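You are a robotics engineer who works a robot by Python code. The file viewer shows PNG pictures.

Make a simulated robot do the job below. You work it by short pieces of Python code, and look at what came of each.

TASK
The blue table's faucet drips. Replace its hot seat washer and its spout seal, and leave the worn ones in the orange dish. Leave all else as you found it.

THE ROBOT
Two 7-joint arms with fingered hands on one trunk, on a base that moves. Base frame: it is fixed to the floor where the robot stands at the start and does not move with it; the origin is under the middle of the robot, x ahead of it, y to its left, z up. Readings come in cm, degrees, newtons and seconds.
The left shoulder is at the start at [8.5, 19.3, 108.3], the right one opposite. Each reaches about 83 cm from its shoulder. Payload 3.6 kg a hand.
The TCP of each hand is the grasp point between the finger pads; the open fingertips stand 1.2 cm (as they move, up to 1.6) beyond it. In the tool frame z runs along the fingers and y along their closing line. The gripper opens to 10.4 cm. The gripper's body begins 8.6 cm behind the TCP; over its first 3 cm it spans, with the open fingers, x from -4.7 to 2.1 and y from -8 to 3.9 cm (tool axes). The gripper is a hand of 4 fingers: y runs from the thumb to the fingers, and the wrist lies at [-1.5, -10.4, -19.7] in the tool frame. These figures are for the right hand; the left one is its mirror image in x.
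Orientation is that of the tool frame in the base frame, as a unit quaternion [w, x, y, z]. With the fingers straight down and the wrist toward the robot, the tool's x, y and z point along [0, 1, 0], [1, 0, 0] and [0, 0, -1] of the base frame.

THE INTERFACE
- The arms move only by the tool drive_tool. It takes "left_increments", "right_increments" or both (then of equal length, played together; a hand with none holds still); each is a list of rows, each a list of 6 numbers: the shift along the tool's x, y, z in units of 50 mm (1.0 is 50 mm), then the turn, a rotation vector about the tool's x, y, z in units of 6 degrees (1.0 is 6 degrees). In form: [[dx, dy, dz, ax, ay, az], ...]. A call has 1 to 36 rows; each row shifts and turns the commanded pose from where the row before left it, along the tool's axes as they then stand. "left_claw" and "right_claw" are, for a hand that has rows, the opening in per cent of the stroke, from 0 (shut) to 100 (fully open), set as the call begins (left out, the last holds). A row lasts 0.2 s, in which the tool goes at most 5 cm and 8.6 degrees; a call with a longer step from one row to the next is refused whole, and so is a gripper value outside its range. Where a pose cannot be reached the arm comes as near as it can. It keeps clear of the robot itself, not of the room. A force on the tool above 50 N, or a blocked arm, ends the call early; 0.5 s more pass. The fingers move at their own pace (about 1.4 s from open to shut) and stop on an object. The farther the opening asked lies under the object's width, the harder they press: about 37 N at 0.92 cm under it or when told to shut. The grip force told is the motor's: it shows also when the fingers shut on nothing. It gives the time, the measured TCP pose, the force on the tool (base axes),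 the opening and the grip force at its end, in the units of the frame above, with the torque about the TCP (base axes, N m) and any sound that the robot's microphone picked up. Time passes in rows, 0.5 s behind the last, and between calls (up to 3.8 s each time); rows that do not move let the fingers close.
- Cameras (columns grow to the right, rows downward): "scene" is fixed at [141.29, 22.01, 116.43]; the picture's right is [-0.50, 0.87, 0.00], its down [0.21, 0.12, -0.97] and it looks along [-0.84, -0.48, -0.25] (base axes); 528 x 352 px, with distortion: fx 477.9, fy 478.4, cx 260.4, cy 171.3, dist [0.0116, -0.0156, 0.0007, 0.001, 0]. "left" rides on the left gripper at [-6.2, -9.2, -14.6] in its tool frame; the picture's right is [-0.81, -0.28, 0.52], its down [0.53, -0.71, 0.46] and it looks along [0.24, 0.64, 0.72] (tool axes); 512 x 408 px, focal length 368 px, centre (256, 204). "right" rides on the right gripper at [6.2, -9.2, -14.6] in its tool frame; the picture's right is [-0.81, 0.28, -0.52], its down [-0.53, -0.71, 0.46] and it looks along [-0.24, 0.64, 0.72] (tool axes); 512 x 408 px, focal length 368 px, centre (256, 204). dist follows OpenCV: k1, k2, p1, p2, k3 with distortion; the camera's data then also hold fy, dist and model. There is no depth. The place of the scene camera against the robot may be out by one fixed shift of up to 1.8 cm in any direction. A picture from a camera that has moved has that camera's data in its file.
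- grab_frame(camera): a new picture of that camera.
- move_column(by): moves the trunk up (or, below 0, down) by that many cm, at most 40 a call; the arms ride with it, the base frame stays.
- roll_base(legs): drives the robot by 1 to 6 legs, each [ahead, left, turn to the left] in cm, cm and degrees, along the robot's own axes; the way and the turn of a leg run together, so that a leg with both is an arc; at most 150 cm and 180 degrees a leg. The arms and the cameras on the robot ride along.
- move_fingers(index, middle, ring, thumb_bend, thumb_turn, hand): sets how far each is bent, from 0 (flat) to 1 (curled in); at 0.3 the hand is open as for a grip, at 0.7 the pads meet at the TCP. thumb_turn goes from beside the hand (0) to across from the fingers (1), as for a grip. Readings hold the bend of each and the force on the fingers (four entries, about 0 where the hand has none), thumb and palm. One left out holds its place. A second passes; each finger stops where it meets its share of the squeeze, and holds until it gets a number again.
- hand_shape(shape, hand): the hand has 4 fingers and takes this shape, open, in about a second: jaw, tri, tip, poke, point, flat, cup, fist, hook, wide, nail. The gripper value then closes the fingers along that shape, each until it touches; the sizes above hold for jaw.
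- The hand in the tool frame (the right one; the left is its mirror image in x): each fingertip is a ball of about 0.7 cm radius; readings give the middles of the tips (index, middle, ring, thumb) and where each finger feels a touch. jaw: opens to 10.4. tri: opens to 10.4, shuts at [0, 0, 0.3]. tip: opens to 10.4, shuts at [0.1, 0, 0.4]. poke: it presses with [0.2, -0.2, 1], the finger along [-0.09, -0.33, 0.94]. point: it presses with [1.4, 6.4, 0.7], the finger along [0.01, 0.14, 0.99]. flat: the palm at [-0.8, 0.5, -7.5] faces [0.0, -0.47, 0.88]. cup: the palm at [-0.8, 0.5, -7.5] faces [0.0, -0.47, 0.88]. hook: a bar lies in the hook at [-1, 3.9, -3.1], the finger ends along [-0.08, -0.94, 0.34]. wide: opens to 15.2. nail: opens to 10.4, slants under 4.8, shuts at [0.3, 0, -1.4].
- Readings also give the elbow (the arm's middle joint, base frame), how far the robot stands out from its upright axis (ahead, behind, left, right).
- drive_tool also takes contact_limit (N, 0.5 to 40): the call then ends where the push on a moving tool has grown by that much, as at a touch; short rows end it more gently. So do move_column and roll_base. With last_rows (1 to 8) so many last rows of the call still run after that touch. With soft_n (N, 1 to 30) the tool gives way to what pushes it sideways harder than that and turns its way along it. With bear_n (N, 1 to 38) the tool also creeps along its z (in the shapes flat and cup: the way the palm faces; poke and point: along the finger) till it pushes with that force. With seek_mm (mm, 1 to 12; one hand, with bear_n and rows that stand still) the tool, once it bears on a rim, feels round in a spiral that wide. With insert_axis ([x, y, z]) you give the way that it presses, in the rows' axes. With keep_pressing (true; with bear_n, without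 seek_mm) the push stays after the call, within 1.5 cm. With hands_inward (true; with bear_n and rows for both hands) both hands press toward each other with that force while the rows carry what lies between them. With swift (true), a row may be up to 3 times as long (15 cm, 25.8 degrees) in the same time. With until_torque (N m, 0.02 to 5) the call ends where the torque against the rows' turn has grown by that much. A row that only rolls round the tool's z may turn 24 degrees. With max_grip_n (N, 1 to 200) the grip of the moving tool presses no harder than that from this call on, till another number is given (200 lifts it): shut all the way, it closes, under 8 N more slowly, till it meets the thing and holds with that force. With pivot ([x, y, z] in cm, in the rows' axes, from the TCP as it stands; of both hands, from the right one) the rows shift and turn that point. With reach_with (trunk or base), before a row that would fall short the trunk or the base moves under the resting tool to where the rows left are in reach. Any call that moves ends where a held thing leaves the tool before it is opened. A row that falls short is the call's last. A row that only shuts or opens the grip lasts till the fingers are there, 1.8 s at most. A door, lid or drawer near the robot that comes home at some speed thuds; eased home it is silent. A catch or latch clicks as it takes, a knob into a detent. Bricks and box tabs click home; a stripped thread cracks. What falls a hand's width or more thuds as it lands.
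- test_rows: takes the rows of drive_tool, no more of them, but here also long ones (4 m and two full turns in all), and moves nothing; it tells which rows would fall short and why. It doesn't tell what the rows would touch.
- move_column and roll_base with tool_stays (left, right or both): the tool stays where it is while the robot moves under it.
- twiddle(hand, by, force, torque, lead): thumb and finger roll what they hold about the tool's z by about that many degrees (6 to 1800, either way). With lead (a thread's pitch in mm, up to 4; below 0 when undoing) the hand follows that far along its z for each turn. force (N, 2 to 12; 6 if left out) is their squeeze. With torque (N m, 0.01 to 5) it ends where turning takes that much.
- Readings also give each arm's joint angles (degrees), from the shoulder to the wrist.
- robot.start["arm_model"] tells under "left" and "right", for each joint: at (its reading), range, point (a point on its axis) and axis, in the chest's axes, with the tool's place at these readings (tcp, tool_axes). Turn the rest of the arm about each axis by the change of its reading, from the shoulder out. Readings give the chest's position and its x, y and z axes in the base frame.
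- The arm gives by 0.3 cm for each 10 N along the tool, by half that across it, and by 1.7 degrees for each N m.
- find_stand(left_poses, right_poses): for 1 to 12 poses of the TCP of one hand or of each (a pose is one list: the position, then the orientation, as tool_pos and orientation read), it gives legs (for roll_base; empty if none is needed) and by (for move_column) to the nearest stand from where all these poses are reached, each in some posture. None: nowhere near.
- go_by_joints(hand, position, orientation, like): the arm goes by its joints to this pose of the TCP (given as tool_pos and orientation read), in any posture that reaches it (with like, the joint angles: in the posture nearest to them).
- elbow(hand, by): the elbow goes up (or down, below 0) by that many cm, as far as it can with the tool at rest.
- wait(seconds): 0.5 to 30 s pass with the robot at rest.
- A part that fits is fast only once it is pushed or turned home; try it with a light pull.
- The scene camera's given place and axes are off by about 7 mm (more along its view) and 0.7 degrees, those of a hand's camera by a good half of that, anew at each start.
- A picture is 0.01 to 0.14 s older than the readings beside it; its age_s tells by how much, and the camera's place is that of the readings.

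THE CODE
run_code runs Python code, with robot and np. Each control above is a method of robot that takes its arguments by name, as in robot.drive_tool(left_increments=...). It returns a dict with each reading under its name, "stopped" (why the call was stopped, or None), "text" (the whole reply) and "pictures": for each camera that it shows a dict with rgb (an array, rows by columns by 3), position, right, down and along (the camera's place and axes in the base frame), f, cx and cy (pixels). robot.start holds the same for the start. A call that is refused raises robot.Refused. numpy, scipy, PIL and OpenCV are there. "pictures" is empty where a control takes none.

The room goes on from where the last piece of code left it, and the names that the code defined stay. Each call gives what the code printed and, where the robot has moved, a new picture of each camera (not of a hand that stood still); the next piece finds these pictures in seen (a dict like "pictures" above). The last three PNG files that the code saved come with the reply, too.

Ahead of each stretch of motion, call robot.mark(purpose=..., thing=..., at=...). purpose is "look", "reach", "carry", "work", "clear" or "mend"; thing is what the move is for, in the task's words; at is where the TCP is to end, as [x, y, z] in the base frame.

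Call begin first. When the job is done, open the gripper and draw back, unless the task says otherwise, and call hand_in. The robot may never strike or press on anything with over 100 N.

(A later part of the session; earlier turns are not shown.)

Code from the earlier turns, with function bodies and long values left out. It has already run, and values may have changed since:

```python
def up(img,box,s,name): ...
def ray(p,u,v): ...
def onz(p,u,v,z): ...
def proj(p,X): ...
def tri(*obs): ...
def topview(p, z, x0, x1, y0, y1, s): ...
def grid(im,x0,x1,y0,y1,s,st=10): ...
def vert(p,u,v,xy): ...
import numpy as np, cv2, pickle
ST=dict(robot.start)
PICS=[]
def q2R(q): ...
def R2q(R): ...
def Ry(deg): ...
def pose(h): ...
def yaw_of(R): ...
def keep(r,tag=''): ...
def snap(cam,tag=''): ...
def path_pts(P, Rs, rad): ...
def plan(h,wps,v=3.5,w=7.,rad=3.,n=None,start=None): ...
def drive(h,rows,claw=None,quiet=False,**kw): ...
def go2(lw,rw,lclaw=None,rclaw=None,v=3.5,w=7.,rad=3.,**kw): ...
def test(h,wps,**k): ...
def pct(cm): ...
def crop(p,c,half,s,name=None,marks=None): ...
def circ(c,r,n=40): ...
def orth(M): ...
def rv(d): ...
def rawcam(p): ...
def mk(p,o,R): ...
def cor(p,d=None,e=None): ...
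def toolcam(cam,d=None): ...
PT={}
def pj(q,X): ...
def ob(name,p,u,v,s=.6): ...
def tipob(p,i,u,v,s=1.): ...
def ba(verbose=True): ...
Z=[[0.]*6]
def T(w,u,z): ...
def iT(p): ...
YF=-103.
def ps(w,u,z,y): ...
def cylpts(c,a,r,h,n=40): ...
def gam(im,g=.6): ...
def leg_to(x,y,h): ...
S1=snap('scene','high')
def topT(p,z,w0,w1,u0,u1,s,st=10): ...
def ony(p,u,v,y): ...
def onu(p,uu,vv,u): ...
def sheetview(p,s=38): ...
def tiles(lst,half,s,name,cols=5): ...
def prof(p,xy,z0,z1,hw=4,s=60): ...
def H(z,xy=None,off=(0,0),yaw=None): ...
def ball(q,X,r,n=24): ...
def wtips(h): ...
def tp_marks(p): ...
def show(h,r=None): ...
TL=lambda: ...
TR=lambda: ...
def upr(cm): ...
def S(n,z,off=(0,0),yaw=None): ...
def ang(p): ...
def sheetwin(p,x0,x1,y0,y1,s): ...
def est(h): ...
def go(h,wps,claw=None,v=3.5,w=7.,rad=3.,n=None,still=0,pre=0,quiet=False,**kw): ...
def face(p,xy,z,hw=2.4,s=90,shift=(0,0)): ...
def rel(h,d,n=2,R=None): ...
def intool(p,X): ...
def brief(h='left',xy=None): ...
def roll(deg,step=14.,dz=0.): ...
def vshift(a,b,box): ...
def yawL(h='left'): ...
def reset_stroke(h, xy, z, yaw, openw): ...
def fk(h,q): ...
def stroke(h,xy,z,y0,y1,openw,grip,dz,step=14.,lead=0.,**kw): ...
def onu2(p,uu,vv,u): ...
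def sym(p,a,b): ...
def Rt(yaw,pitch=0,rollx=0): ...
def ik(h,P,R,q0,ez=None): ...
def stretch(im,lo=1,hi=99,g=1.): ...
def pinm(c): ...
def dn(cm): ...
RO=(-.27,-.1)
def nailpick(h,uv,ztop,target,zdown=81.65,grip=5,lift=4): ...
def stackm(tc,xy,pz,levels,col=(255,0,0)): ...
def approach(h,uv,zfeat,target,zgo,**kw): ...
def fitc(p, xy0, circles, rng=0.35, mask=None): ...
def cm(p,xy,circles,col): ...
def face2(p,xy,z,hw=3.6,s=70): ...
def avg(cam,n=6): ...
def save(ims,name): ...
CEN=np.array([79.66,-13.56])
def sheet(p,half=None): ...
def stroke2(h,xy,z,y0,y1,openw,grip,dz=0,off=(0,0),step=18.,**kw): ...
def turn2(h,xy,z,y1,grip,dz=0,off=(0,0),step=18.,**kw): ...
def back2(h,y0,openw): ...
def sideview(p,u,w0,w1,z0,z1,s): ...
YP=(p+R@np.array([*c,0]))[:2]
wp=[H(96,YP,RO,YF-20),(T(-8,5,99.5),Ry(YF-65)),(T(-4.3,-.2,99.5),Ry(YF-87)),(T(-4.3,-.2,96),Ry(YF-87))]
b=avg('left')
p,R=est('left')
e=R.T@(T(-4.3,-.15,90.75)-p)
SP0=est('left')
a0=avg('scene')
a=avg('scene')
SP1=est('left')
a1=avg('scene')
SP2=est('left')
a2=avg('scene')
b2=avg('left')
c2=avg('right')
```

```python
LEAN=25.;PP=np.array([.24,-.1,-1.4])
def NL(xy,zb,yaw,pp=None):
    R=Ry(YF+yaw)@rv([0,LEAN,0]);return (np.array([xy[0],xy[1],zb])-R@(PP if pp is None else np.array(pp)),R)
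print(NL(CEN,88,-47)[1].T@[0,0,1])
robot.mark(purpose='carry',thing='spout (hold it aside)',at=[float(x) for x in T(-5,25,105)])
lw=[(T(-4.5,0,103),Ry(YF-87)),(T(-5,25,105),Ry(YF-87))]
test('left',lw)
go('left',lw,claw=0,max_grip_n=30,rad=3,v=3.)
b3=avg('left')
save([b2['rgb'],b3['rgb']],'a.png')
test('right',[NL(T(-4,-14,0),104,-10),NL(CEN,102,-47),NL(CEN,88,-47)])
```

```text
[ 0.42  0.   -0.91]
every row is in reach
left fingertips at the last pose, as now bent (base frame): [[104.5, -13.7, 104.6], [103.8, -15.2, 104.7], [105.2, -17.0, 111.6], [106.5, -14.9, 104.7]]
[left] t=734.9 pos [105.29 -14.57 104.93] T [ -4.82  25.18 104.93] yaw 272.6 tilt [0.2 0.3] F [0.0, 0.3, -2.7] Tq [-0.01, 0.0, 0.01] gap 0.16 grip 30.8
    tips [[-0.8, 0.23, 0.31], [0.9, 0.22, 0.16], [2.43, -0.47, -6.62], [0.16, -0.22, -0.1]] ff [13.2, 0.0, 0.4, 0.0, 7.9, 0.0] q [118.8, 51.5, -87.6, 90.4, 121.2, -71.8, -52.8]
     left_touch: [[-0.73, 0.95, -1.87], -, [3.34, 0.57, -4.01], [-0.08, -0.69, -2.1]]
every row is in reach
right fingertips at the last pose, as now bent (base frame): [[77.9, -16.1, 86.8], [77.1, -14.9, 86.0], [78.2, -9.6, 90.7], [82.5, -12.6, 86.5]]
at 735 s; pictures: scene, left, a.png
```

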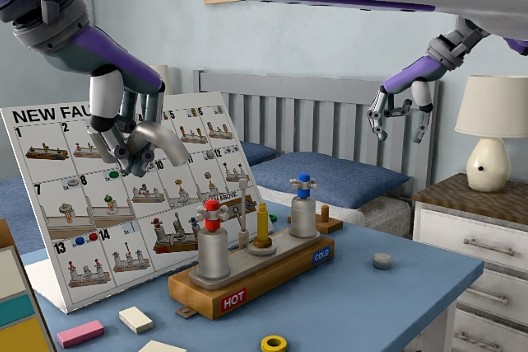

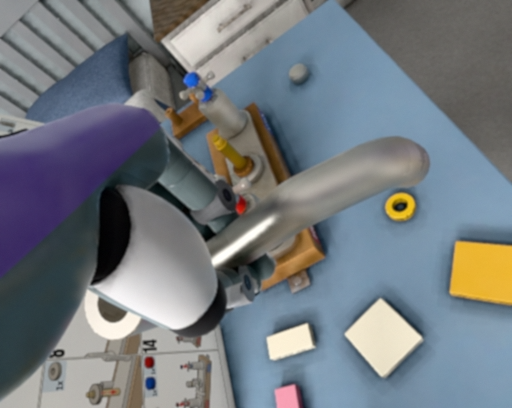

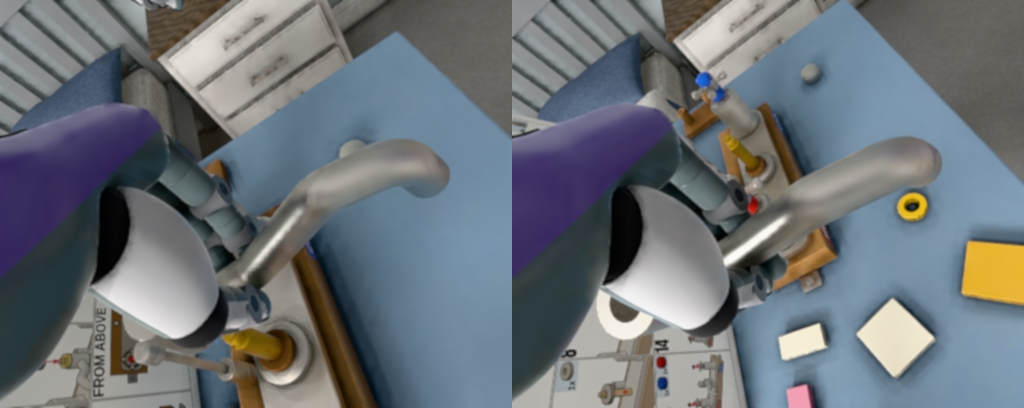

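```python
a=avg('scene',8);b=avg('left');print(ST['left_touch'],ST['left_fingertips'],ST['left_bend'])
save([crop(a,(135,130),70,7),crop(b,(140,290),75,6)],'a.png')
save([gam(crop(a,(135,135),60,9),.6) if 'gam' in globals() else crop(a,(135,135),60,9)],'b.png')
```

```text
[[-0.73, 0.95, -1.87], None, [3.34, 0.57, -4.01], [-0.08, -0.69, -2.1]] [[-0.8, 0.23, 0.31], [0.9, 0.22, 0.16], [2.43, -0.47, -6.62], [0.16, -0.22, -0.1]] [0.71, 0.72, 1.0, 0.69, 1.0]
at 735 s; pictures: a.png, b.png
```

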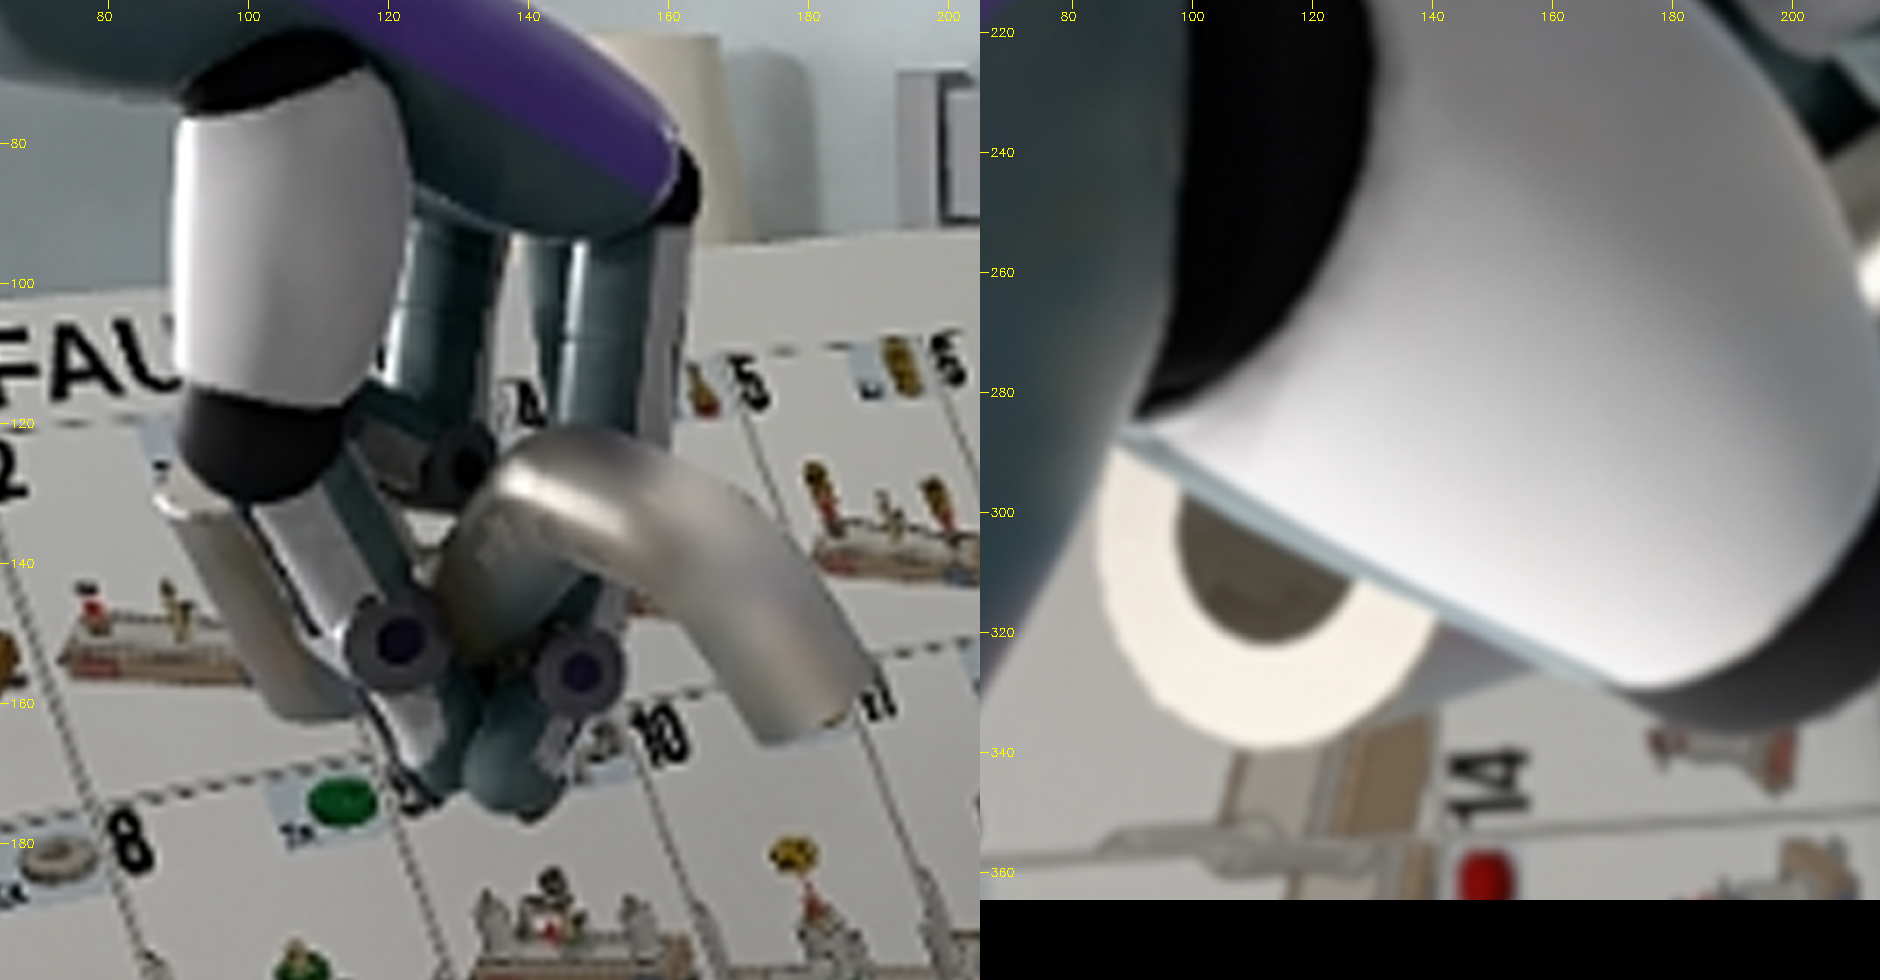

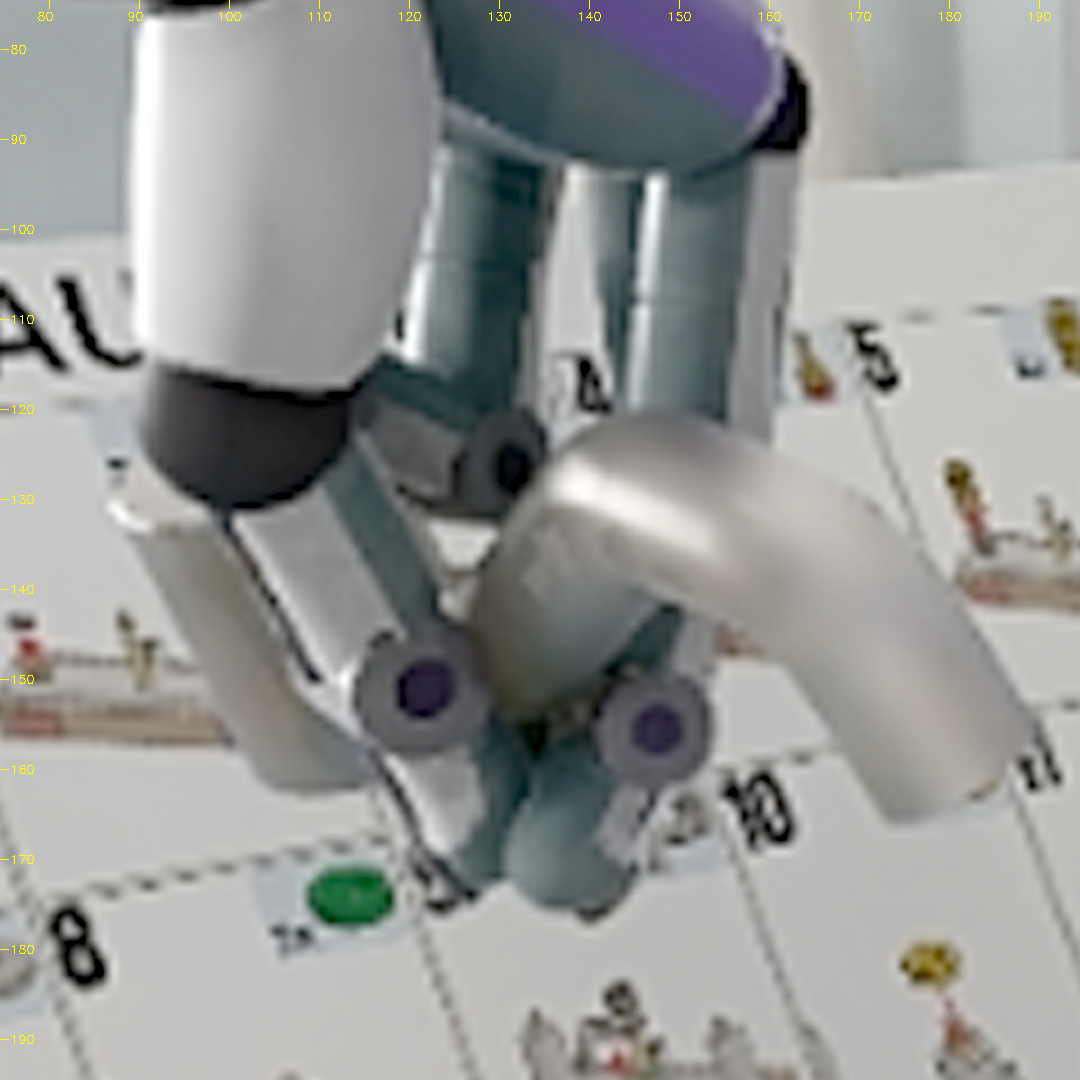

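```python
SPB=(a,b)
robot.mark(purpose='reach',thing='worn spout seal',at=[float(x) for x in NL(CEN,88,-47)[0]])
keep(robot.hand_shape(shape='nail',hand='right'))
go('right',[NL(T(-5,-13,0),105,-12),NL(CEN,103,-47),NL(CEN,96,-47)],claw=pct(3.9),rad=4,still=1)
a=avg('scene');b=avg('right');bl=snap('left','spout held');p,R=est('right');print(p,p+R@PP,ST['right_elbow']);show('left')
def wcirc(p_,R_,xy,z,r,n=60):
    X=circ([xy[0],xy[1],z],r,n);return (X-p_)@R_
def fitw(b,p_,R_,xy0,circles,rng=.4,st=.025):
    from scipy.ndimage import map_coordinates as mc
    tc=toolcam(b['cam']);im=cv2.GaussianBlur(b['rgb'].astype(np.float32),(0,0),.6);best=[]
    for dx in np.arange(-rng,rng+.001,st):
        for dy in np.arange(-rng,rng+.001,st):
            s=0
            for z,r,a0,a1 in circles:
                u=proj(tc,wcirc(p_,R_,(xy0[0]+dx,xy0[1]+dy),z,r));c0=u.mean(0);n=u-c0;n/=np.linalg.norm(n,axis=1)[:,None]
                an=np.degrees(np.arctan2(n[:,1],n[:,0]));k=((an-a0)%360)<((a1-a0)%360 or 360);u=u[k];n=n[k]
                g=[mc(im[...,ch],(u+n*.8)[:,::-1].T,order=1)-mc(im[...,ch],(u-n*.8)[:,::-1].T,order=1) for ch in range(3)]
                s+=np.sqrt(np.linalg.norm(g,axis=0)).mean()
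            best.append((s,xy0[0]+dx,xy0[1]+dy))
    return np.array(max(best)[1:])
def wm(b,p_,R_,xy,circles,col): return [(proj(toolcam(b['cam']),wcirc(p_,R_,xy,c[0],c[1],int(24+24*c[1]))),col) for c in circles]
cc=[(88.1,1.45,0,360),(87.3,1.45,0,360),(92.85,.78,0,360),(94.0,.55,0,360)]
u0=proj(toolcam('right'),R.T@(np.array([*CEN,91])-p));print(u0)
save([prof(a,CEN,85,101,5,45),crop(b,tuple(int(x) for x in u0),60,6,marks=wm(b,p,R,CEN,cc,(0,255,255)))],'a.png')
```

```text
[right] t=739.3 pos [ 79.89 -13.93  94.67] T [ 0.27  0.29 94.67] yaw -47.0 tilt [ 12. -21.] F [-0.6, 0.0, 0.1] Tq [0.01, 0.0, -0.02] gap 3.85 grip 0.2
    tips [[0.17, 2.65, -1.39], [-0.89, -0.35, -4.67], [-2.49, -0.74, -5.51], [0.09, -2.72, -1.46]] ff [0.1, 0.0, 0.1, 0.0, 0.0, 0.1] q [90.4, 35.4, -76.0, 114.4, 27.0, -98.2, 125.8]
[ 79.8  -14.    94.67] [ 79.71 -13.63  96.04] [59.55, 14.7, 109.42]
[left] t=739.3 pos [105.25 -14.56 104.98] T [ -4.82  25.14 104.98] yaw 272.6 tilt [0.3 0.2] F [-0.1, 0.2, -2.4] Tq [-0.03, 0.05, 0.01] gap 0.01 grip 29.9
    tips [[-1.0, 0.33, 0.44], [1.07, 0.33, 0.07], [2.46, -0.37, -6.66], [0.03, -0.11, -0.07]] ff [17.1, 0.1, 1.3, 0.0, 14.9, 0.1] q [119.5, 51.5, -87.3, 90.6, 121.2, -72.2, -52.3]
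     left_touch: [[-0.86, 0.98, -2.08], -, [3.4, 0.58, -4.1], [0.0, -0.72, -2.12]]
[254.99 315.15]
at 739 s; pictures: scene, right, a.png
```

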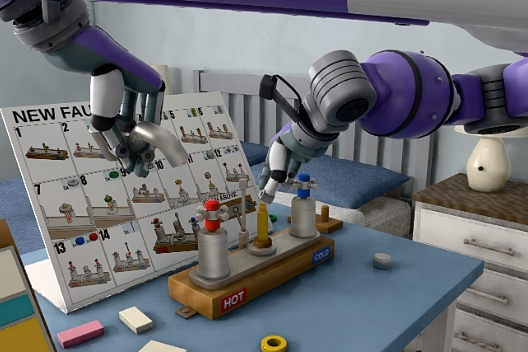

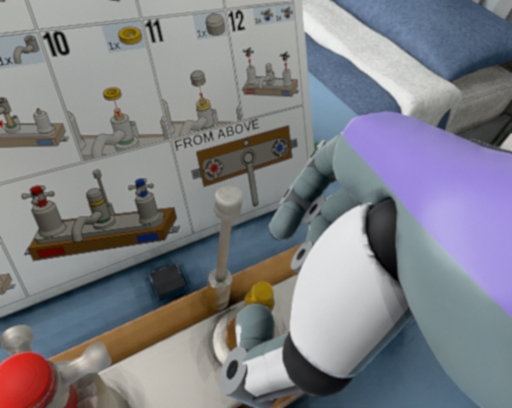

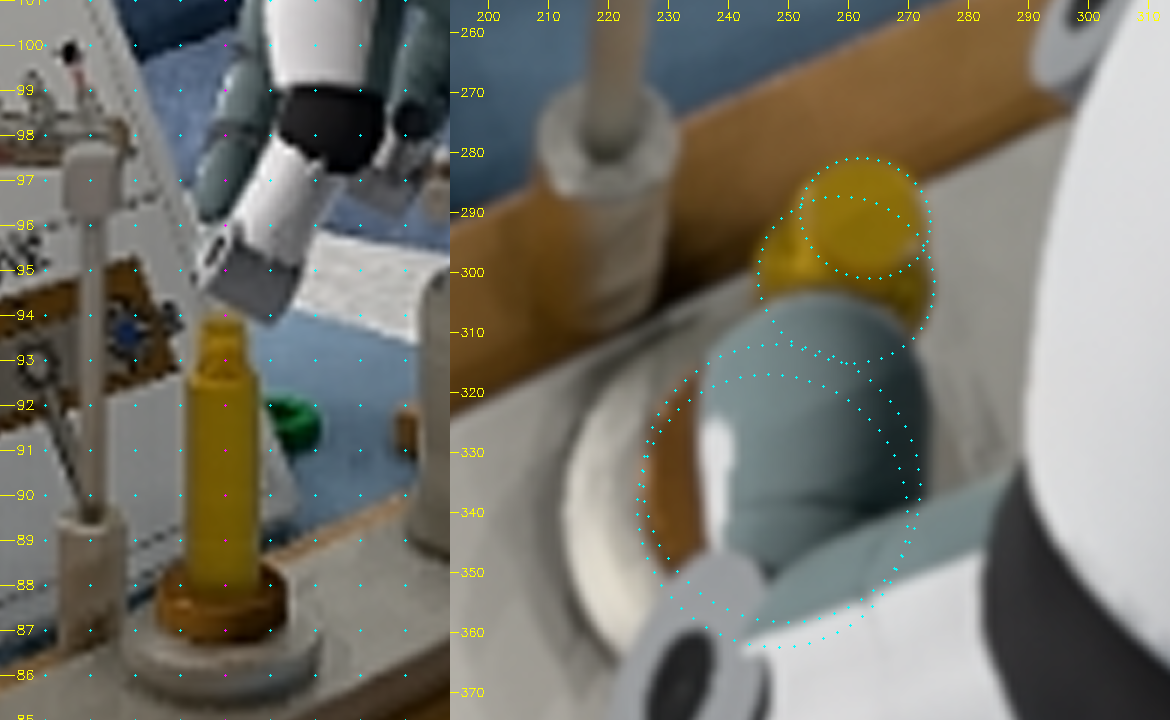

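```python
def relb(h,d,wts):
    R=est(h)[1];d=R.T@np.array(d,float)/5;w=np.array(wts,float);w/=w.sum();return [[*map(float,d*k),0,0,0] for k in w]
def pin(h='right'):
    p,R=est(h);return p+R@PP
R=est('right')[1];xh=R[:,0].copy();xh[2]=0;xh/=np.linalg.norm(xh)
tgt=np.array([*CEN,88.45])-.08*xh
d=tgt-pin();print(d)
drive('right',relb('right',[d[0],d[1],-.4],[1])+relb('right',[0,0,d[2]+.4],[1,1.5,1.5,1.5,1.5,1,.5]),contact_limit=3,quiet=True);brief('right',CEN);print(pin())
a=avg('scene');b=avg('right');p,R=est('right')
save([prof(a,CEN,85,97,5,60),crop(b,(265,265),60,6,marks=wm(b,p,R,CEN,cc,(0,255,255)))],'a.png')
```

```text
[-0.09  0.14 -7.59]
yaw -47.0 z 87.07 axis@tool [-0.31 -0.05] Ftool [-0.14 -0.29 -0.4 ] Tz 0.00 about axis 0.00 tips [[0.17, 2.65, -1.39], [0.09, -2.72, -1.46]] ff [0.0, 0.0, 0.0, 0.0, 0.0] g 0.0  []
[ 79.7  -13.56  88.52]
at 743 s; pictures: scene, right, a.png
```

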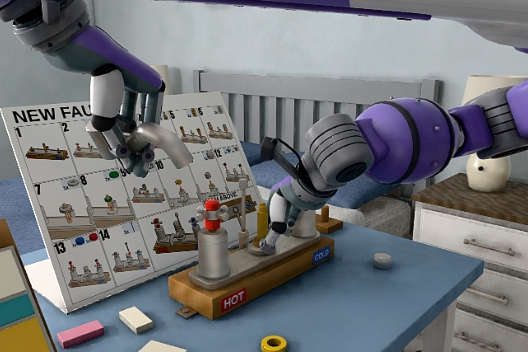

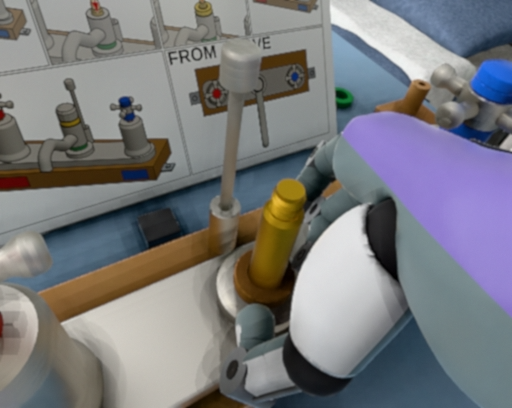

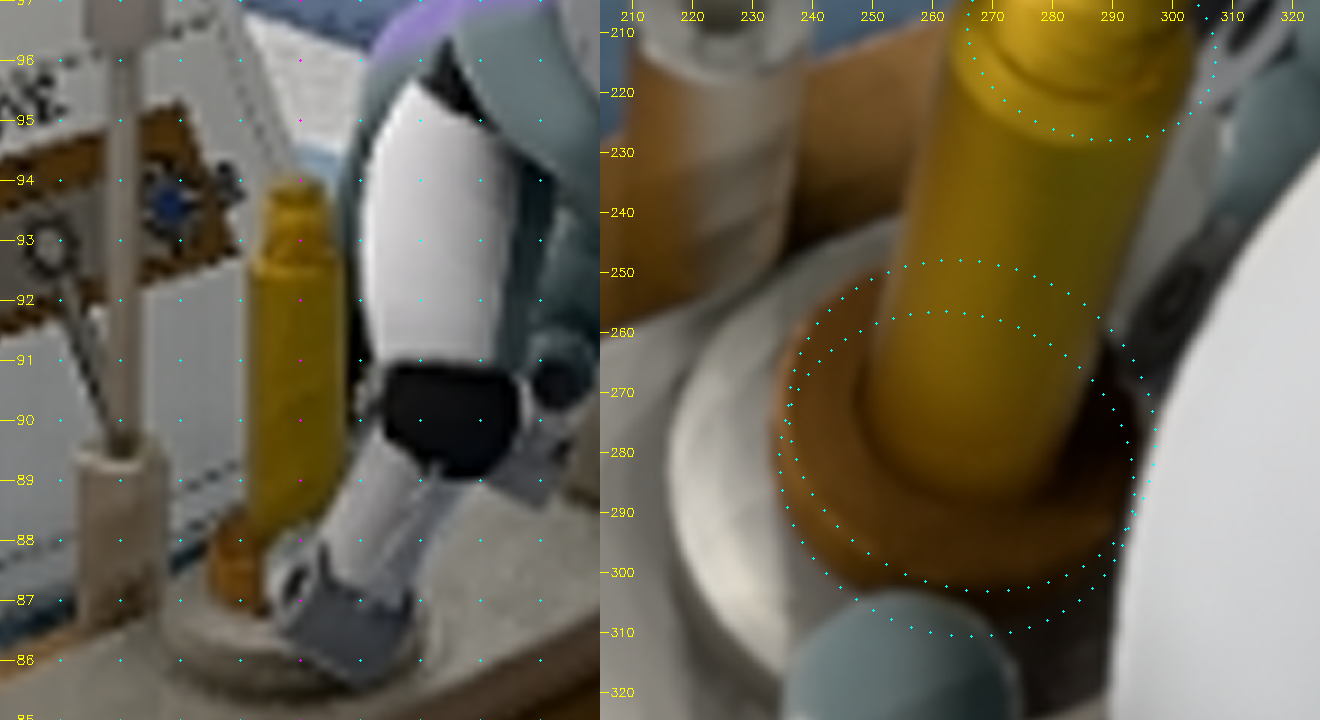

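```python
drive('right',relb('right',[.08*xh[0],.08*xh[1],-.15],[1])+Z+relb('right',[0,0,-.55],[1]*5),claw=pct(3.35),contact_limit=2.5,quiet=True);brief('right',CEN);print(pin(),ST['right_contact_force'])
b0=snap('right','at worn seal');a0=snap('scene','at worn seal')
drive('right',Z*5,claw=0,max_grip_n=6,quiet=True);brief('right',CEN);print(pin(),ST['right_contact_force'],ST.get('right_touch'))
WSG=est('right')
b=snap('right','worn seal gripped');a=snap('scene','worn seal gripped')
save([prof(a,CEN,85,92,4,60),crop(b0,(265,265),55,4),crop(b,(265,265),55,4)],'a.png')
```

```text
yaw -47.0 z 86.86 axis@tool [-0.34 -0.04] Ftool [ 0.71  0.77 -1.21] Tz -0.03 about axis -0.03 tips [[0.14, 2.35, -1.43], [0.21, -2.49, -1.57]] ff [0.4, 0.0, 0.0, 0.0, 0.6] g 0.1 stopped in row 7 (right hand): the force on the tool changed by as much as was asked; the commanded pose now lies on the row's line, as far along as the tool got []
[ 79.65 -13.6   88.21] [-0.6, -0.5, 1.4]
yaw -47.0 z 86.83 axis@tool [-0.35 -0.03] Ftool [-0.04 -0.21  0.64] Tz 0.01 about axis 0.01 tips [[0.15, 1.84, -1.36], [0.15, -2.02, -1.47]] ff [2.9, 0.0, 0.1, 0.1, 3.2] g 3.0  []
[ 79.67 -13.6   88.18] [0.3, -0.1, -0.6] [[0.26, 1.39, -1.33], None, None, [0.13, -1.37, -1.42]]
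at 746 s; pictures: scene, right, a.png
```

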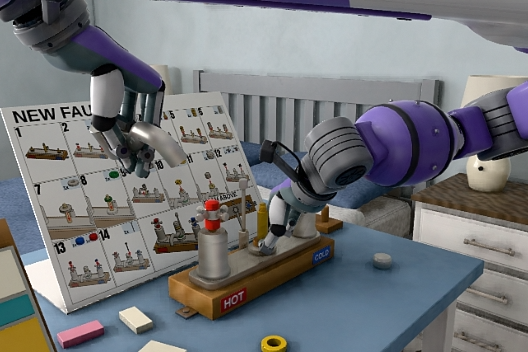

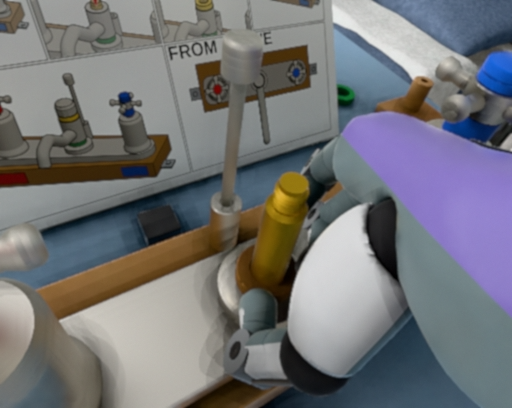

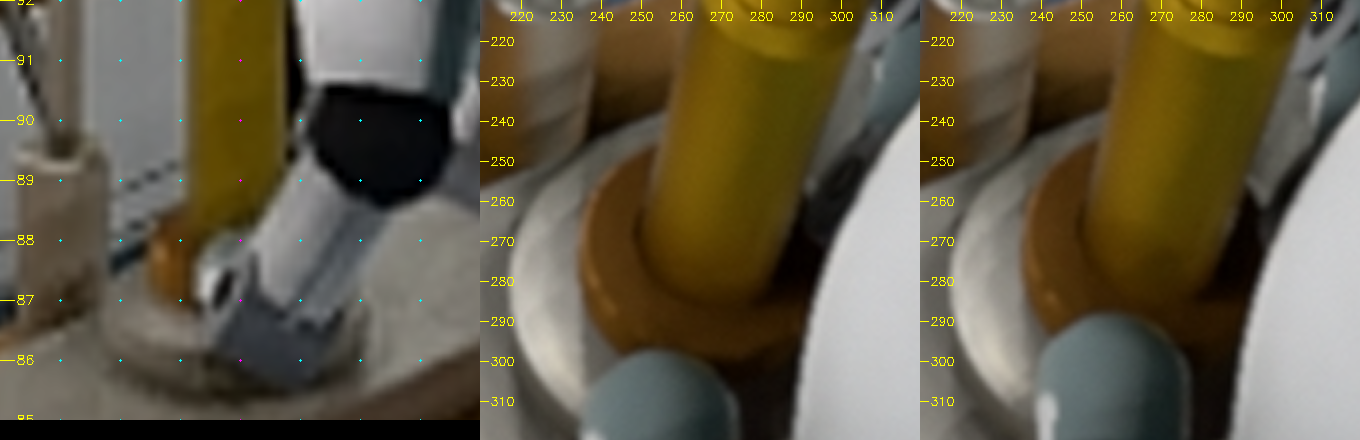

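```python
WS=T(-17,-8,0)[:2]
robot.mark(purpose='carry',thing='worn spout seal',at=[float(x) for x in NL(WS,82.9,5)[0]])
drive('right',Z*2+relb('right',[0,0,1.6],[.5,1,1.5,1.5,1]),claw=0,max_grip_n=6,contact_limit=5,quiet=True);brief('right',CEN);print(pin(),ST['right_contact_force'],ST.get('right_touch'))
b=snap('right','worn seal up');a=snap('scene','worn seal up')
save([prof(a,CEN,85,94,4,60),crop(b,(265,265),55,5)],'a.png')
```

```text
yaw -47.0 z 88.40 axis@tool [-0.27 -0.04] Ftool [-0.55  0.37 -0.15] Tz 0.02 about axis 0.02 tips [[0.15, 1.84, -1.36], [0.15, -2.05, -1.49]] ff [2.8, 0.0, 0.0, 0.1, 2.7] g 3.1  []
[ 79.56 -13.52  89.77] [-0.6, 0.3, -0.1] [[0.19, 1.37, -1.3], None, None, [0.21, -1.36, -1.31]]
at 748 s; pictures: scene, right, a.png
```

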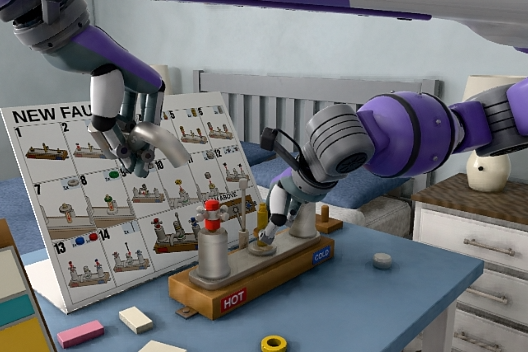

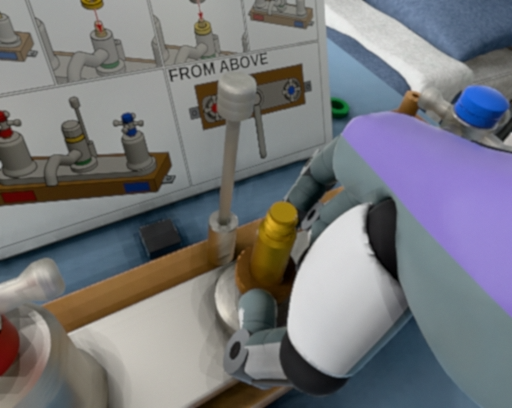

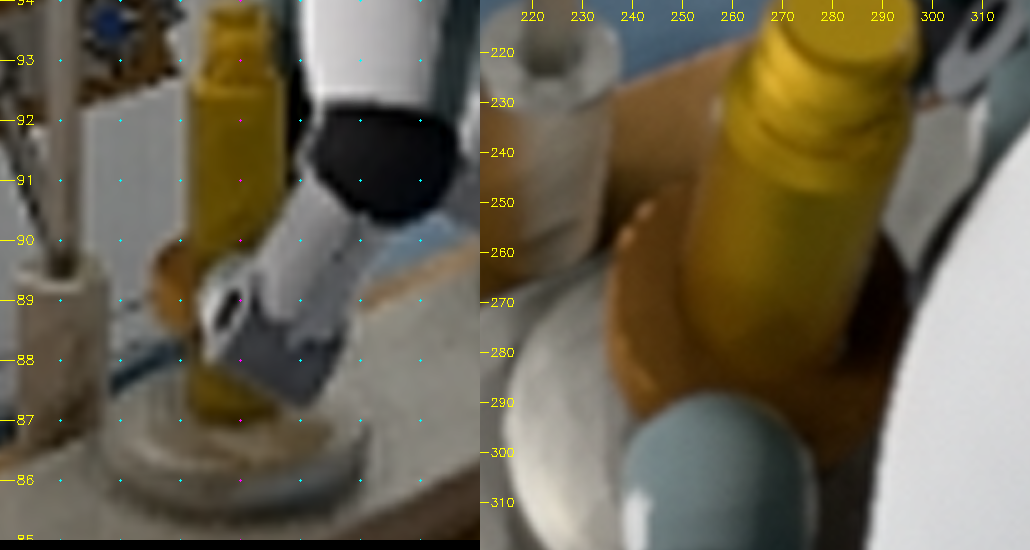

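```python
drive('right',relb('right',[.04,-.02,7.0],[.6,1,1.2,1.2,1.2,1.2,1,.6]),contact_limit=4,quiet=True);brief('right',CEN);print(pin(),ST['right_contact_force'],ST.get('right_touch'))
b=snap('right','worn seal off');a=snap('scene','worn seal off');p,R=est('right')
zb=pin()[2];sc=[(zb-.1,1.45,0,360),(zb-.1,.83,0,360)];cs=fitw(b,p,R,pin()[:2],sc,rng=.3);print(cs,cs-pin()[:2])
WOFF=(b,p,R)
save([prof(a,CEN,85,100,4,45),crop(b,(265,275),55,6,marks=wm(b,p,R,cs,sc,(0,255,255)))],'a.png')
wp=[NL(CEN,99,-47),NL(T(-11,-5,0),99,-20),NL(WS,93,5),NL(WS,84.3,5)]
test('right',wp)
```

```text
yaw -47.1 z 95.41 axis@tool [-0.34 -0.08] Ftool [-0.1  -0.32 -0.16] Tz 0.02 about axis 0.02 tips [[0.15, 1.84, -1.36], [0.15, -2.05, -1.49]] ff [2.9, 0.1, 0.1, 0.0, 2.8] g 2.8  []
[ 79.61 -13.55  96.79] [0.2, 0.3, 0.1] [[0.22, 1.31, -1.28], None, None, [0.19, -1.5, -1.29]]
[ 79.58 -13.65] [-0.03 -0.1 ]
every row is in reach
right fingertips at the last pose, as now bent (base frame): [[75.3, 2.8, 84.3], [73.0, 5.5, 87.3], [71.3, 5.9, 87.4], [75.8, 6.8, 84.4]]
at 751 s; pictures: scene, right, a.png
```

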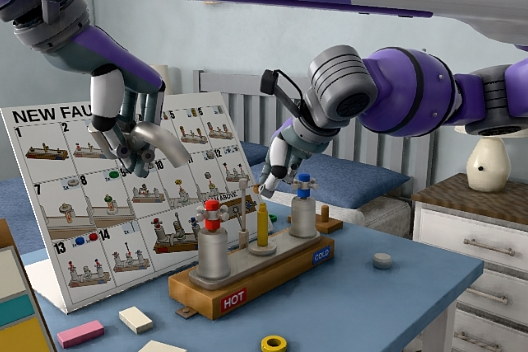

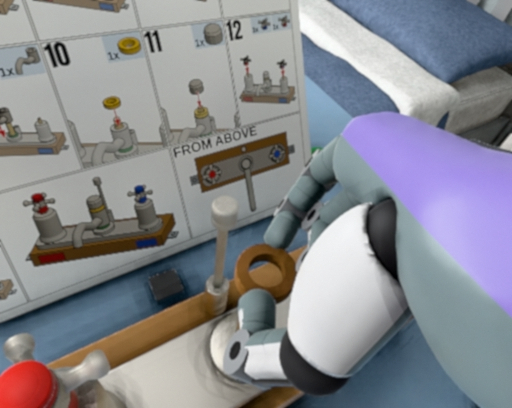

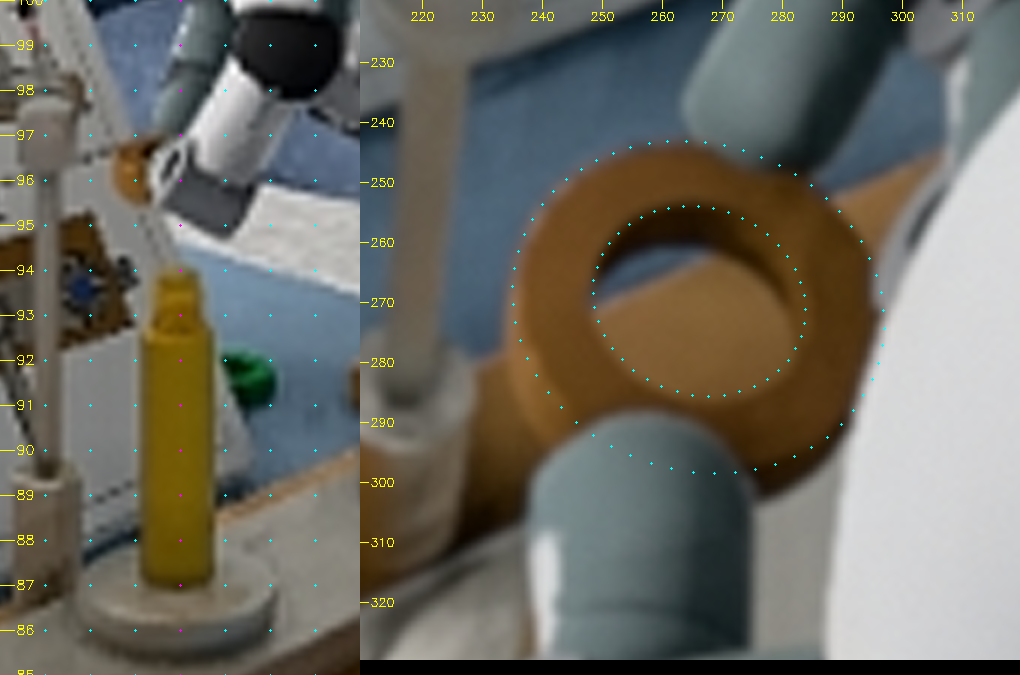

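```python
go('right',wp,rad=3.5,v=3.)
print(pin())
drive('right',relb('right',[0,0,-1.8],[2,2,2,1,1,1,1,1,1]),contact_limit=2.5,quiet=True);brief('right',WS);print(pin(),ST['right_contact_force'])
ZB_T=pin()[2]
b1=snap('right','worn seal down')
if ST['stopped'] or ST['right_contact_force'][2]>1.2:
    robot.mark(purpose='clear',thing='worn spout seal',at=[float(x) for x in NL(WS,87,5)[0]])
    drive('right',Z*2+relb('right',[0,0,4.2],[.6,1.4,2.2]),claw=pct(3.9),quiet=True)
b=snap('right','worn seal parked');a=snap('scene','worn seal parked')
save([crop(b1,(265,275),55,5),crop(b,(255,300),55,5),crop(a,(365,275),40,6)],'a.png')
NS=np.array(PT['seal'][:2]);print(NS,iT([*NS,0]))
for y in (0,15,30):
    print(y);test('right',[NL(WS,98,5),NL(T(-8,-22,0),101,y),NL(T(8,-22,0),98,y),NL(NS,95,y),NL(NS,82.9,y)])
```

```text
[right] t=753.8 pos [76.12  4.63 82.79] T [-16.97  -7.56  82.79] yaw 5.2 tilt [24.1 -3.3] F [-0.3, 0.1, 0.3] Tq [0.02, -0.02, -0.04] gap 2.29 grip 3.1
    tips [[0.21, 1.91, -1.36], [-0.92, -0.36, -5.43], [-2.57, -0.61, -6.16], [0.21, -2.02, -1.58]] ff [3.8, 0.0, 0.1, 0.1, 3.7, 0.0] q [67.2, 76.1, -83.7, 130.1, 17.5, -32.7, 89.8]
     right_touch: [[0.13, 1.36, -1.32], -, -, [0.11, -1.4, -1.13]]
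[75.74  4.74 84.26]
yaw 5.2 z 81.45 axis@tool [-0.38 -0.09] Ftool [ 0.31 -0.06 -1.4 ] Tz -0.01 about axis -0.01 tips [[0.31, 1.88, -1.44], [0.21, -2.02, -1.58]] ff [4.5, 0.0, 0.0, 0.0, 4.6] g 3.7 stopped in row 9 (right hand): the force on the tool changed by as much as was asked; the commanded pose now lies on the row's line, as far along as the tool got []
[75.74  4.76 82.85] [-0.3, 0.1, 1.4]
[ 56.17 -25.12] [ 16.51 -20.31   0.  ]
0
right hand would fall short: row 18, 19, 20 (row 18: the arm is stretched; short by 1.5 cm and 0.0 degrees; the last pose is in reach with the trunk moved by -15.0 cm; with reach_with the robot looks for a place from which the rows are in reach)
right fingertips at the last pose, as now bent (base frame): [[55.5, -27.9, 82.9], [53.8, -24.3, 85.5], [52.2, -23.6, 85.5], [56.7, -22.5, 83.0]]
15
right hand would fall short: row 16, 17, 18, 19 (row 16: the arm is stretched; short by 2.9 cm and 0.0 degrees; the last pose is in reach with the trunk moved by -15.0 cm; with reach_with the robot looks for a place from which the rows are in reach)
right fingertips at the last pose, as now bent (base frame): [[56.2, -28.0, 82.9], [53.7, -25.0, 85.5], [51.9, -24.7, 85.5], [56.0, -22.5, 83.0]]
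30
right hand would fall short: row 14, 15, 16, 17, 18, 19 (row 14: the arm is stretched; short by 0.4 cm and 0.0 degrees; the last pose is in reach with the trunk moved by -25.0 cm; with reach_with the robot looks for a place from which the rows are in reach)
right fingertips at the last pose, as now bent (base frame): [[56.9, -27.9, 82.9], [53.7, -25.6, 85.4], [51.9, -25.8, 85.5], [55.3, -22.6, 83.0]]
at 758 s; pictures: scene, right, a.png
```

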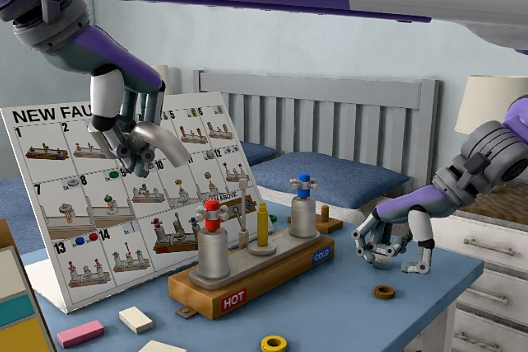

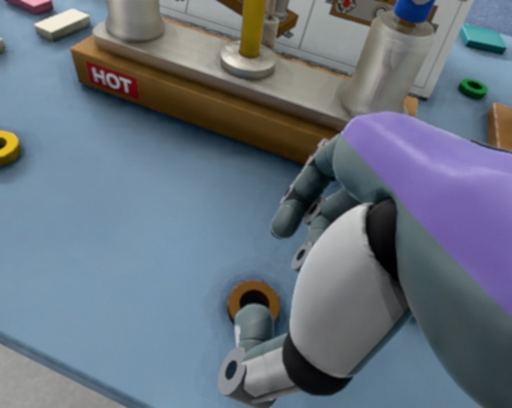

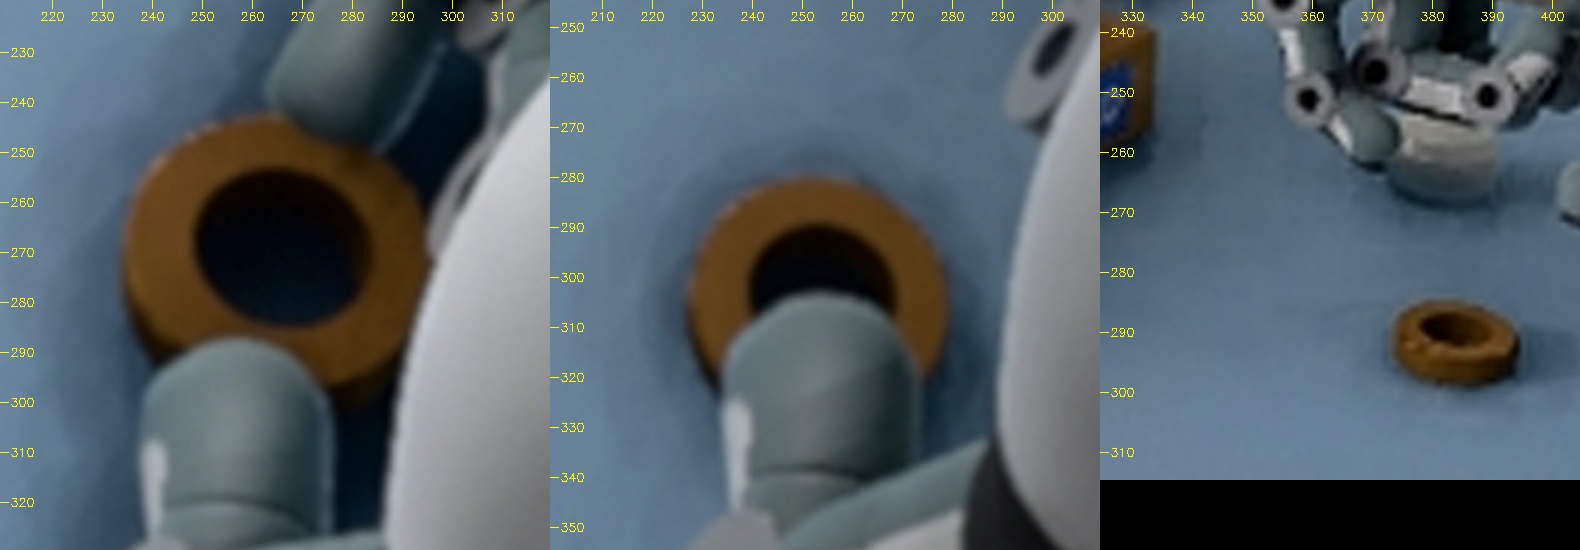

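```python
WS=np.array([75.74,4.76])
for y in (-10,-20,-30,-40):
    print(y);test('right',[NL(WS,98,5),NL(T(-8,-22,0),101,y),NL(T(8,-22,0),98,y),NL(NS,95,y),NL(NS,82.8,y)])
save([topT(cor(PICS[186]),82.8,-4,30,-34,-8,28,2),topT(cor(PICS[186]),86.2,-4,30,-34,-8,28,2)],'a.png')
print(ST['trunk travel left (down, up)'],ST['chest position'],ST['right_elbow'])
```

```text
-10
every row is in reach
right fingertips at the last pose, as now bent (base frame): [[55.0, -27.7, 82.8], [54.0, -24.0, 85.4], [52.5, -23.0, 85.4], [57.1, -22.7, 82.9]]
-20
every row is in reach
right fingertips at the last pose, as now bent (base frame): [[54.5, -27.5, 82.8], [54.2, -23.6, 85.4], [52.9, -22.4, 85.4], [57.5, -22.9, 82.9]]
-30
every row is in reach
right fingertips at the last pose, as now bent (base frame): [[54.2, -27.2, 82.8], [54.5, -23.3, 85.4], [53.5, -21.8, 85.4], [57.9, -23.1, 82.9]]
-40
every row is in reach
right fingertips at the last pose, as now bent (base frame): [[53.8, -26.8, 82.8], [54.9, -23.0, 85.4], [54.0, -21.4, 85.4], [58.2, -23.5, 82.9]]
[-43.2, 10.4] [99.46, 34.03, 120.92] [49.44, 35.64, 113.9]
at 758 s; pictures: scene, a.png
```

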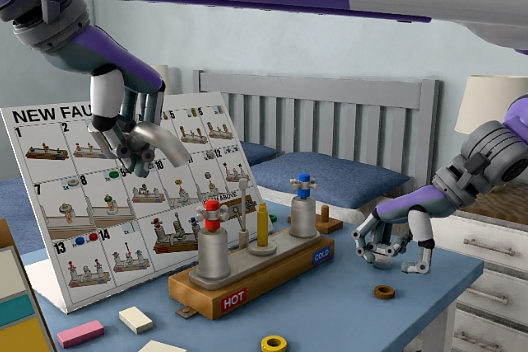

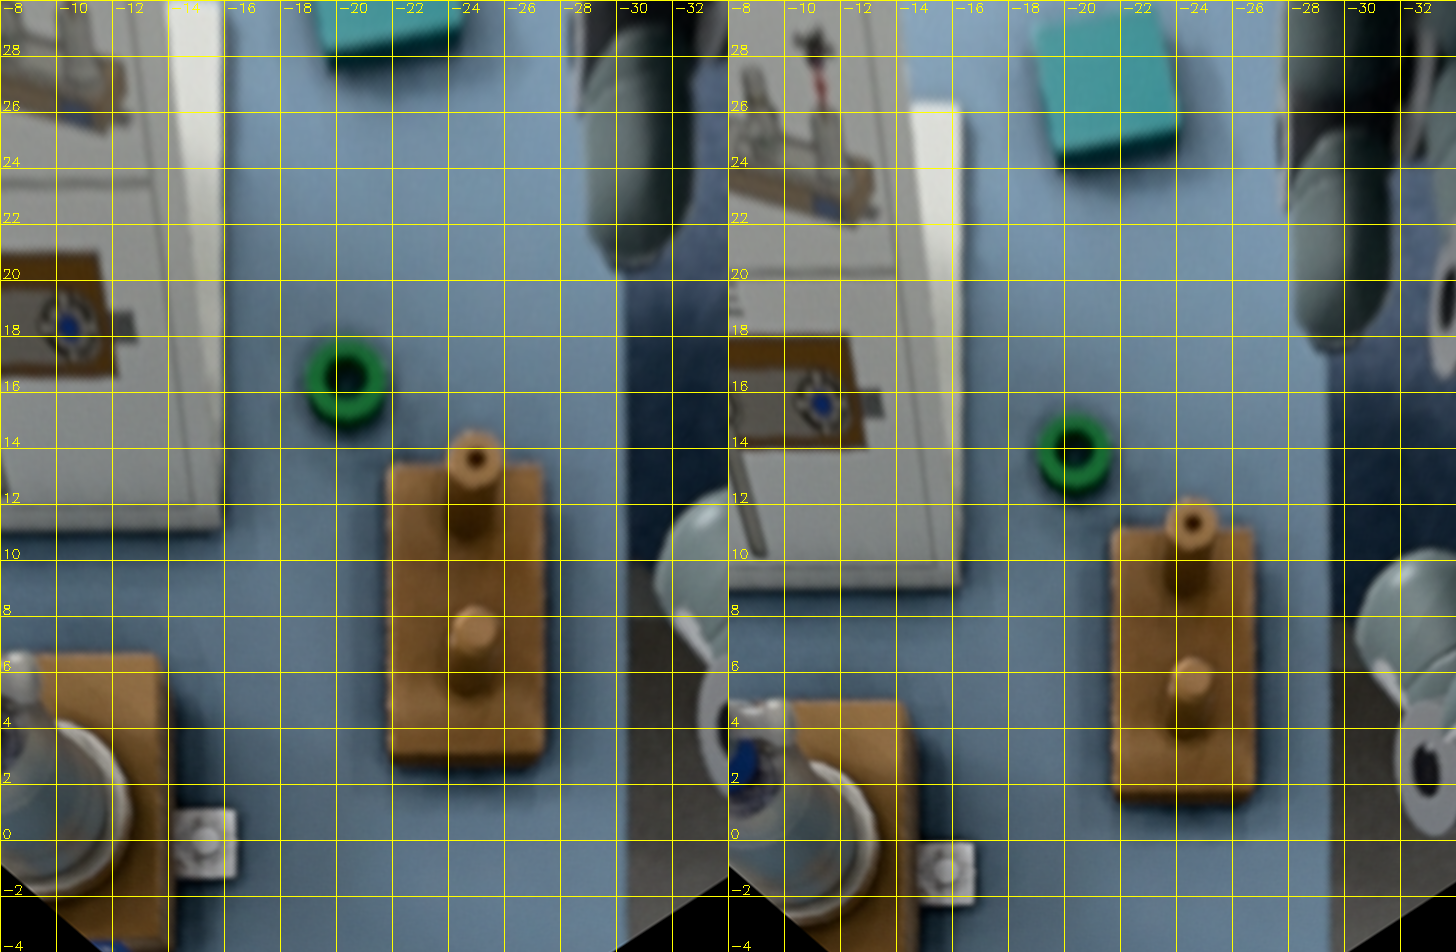

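```python
YS=-15
robot.mark(purpose='reach',thing='new spout seal',at=[float(x) for x in NL(NS,82.85,YS)[0]])
wp=[NL(T(-15,-12,0),95,0),NL(T(-5,-21,0),97,-10),NL(NS,95,YS),NL(NS,88,YS)]
go('right',wp,rad=4,still=1)
b=avg('right');p,R=est('right');print(pin(),ST['right_elbow']);show('left')
sc=[(82.85,1.45,150,390),(82.85,.83,150,390)];cs=fitw(b,p,R,NS,sc,rng=.6,st=.05);cs=fitw(b,p,R,cs,sc,rng=.05);print(cs,cs-pin()[:2])
save([crop(b,(255,300),60,6,marks=wm(b,p,R,cs,sc,(255,0,0)))],'a.png')
```

```text
[right] t=762.0 pos [ 56.49 -25.42  86.55] T [ 16.73 -19.93  86.55] yaw -14.9 tilt [ 21.2 -11.2] F [-0.7, -0.6, 0.0] Tq [0.02, -0.01, -0.03] gap 4.0 grip 0.0
    tips [[0.17, 2.58, -1.39], [-0.91, -0.46, -4.71], [-2.54, -0.72, -5.55], [0.23, -2.83, -1.53]] ff [0.0, 0.0, 0.0, 0.1, 0.0, 0.0] q [89.5, 38.5, -67.6, 47.2, 79.4, -37.4, 26.4]
[ 56.19 -25.16  87.95] [58.25, 16.32, 109.37]
[left] t=762.0 pos [105.08 -14.63 105.13] T [ -4.71  24.99 105.13] yaw 272.6 tilt [0.3 0.2] F [0.3, 0.2, -2.9] Tq [-0.01, 0.03, -0.03] gap 0.04 grip 29.1
    tips [[-1.01, 0.38, 0.38], [1.03, 0.23, 0.01], [2.47, -0.54, -6.61], [0.02, -0.03, -0.1]] ff [19.6, 0.1, 0.7, 0.0, 18.4, 0.0] q [119.5, 51.5, -87.4, 90.6, 121.2, -72.2, -52.3]
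     left_touch: [[-0.93, 0.83, -2.2], -, [3.44, 0.6, -4.14], [-0.19, -0.56, -2.1]]
[ 56.27 -25.02] [0.08 0.13]
at 762 s; pictures: scene, right, a.png
```

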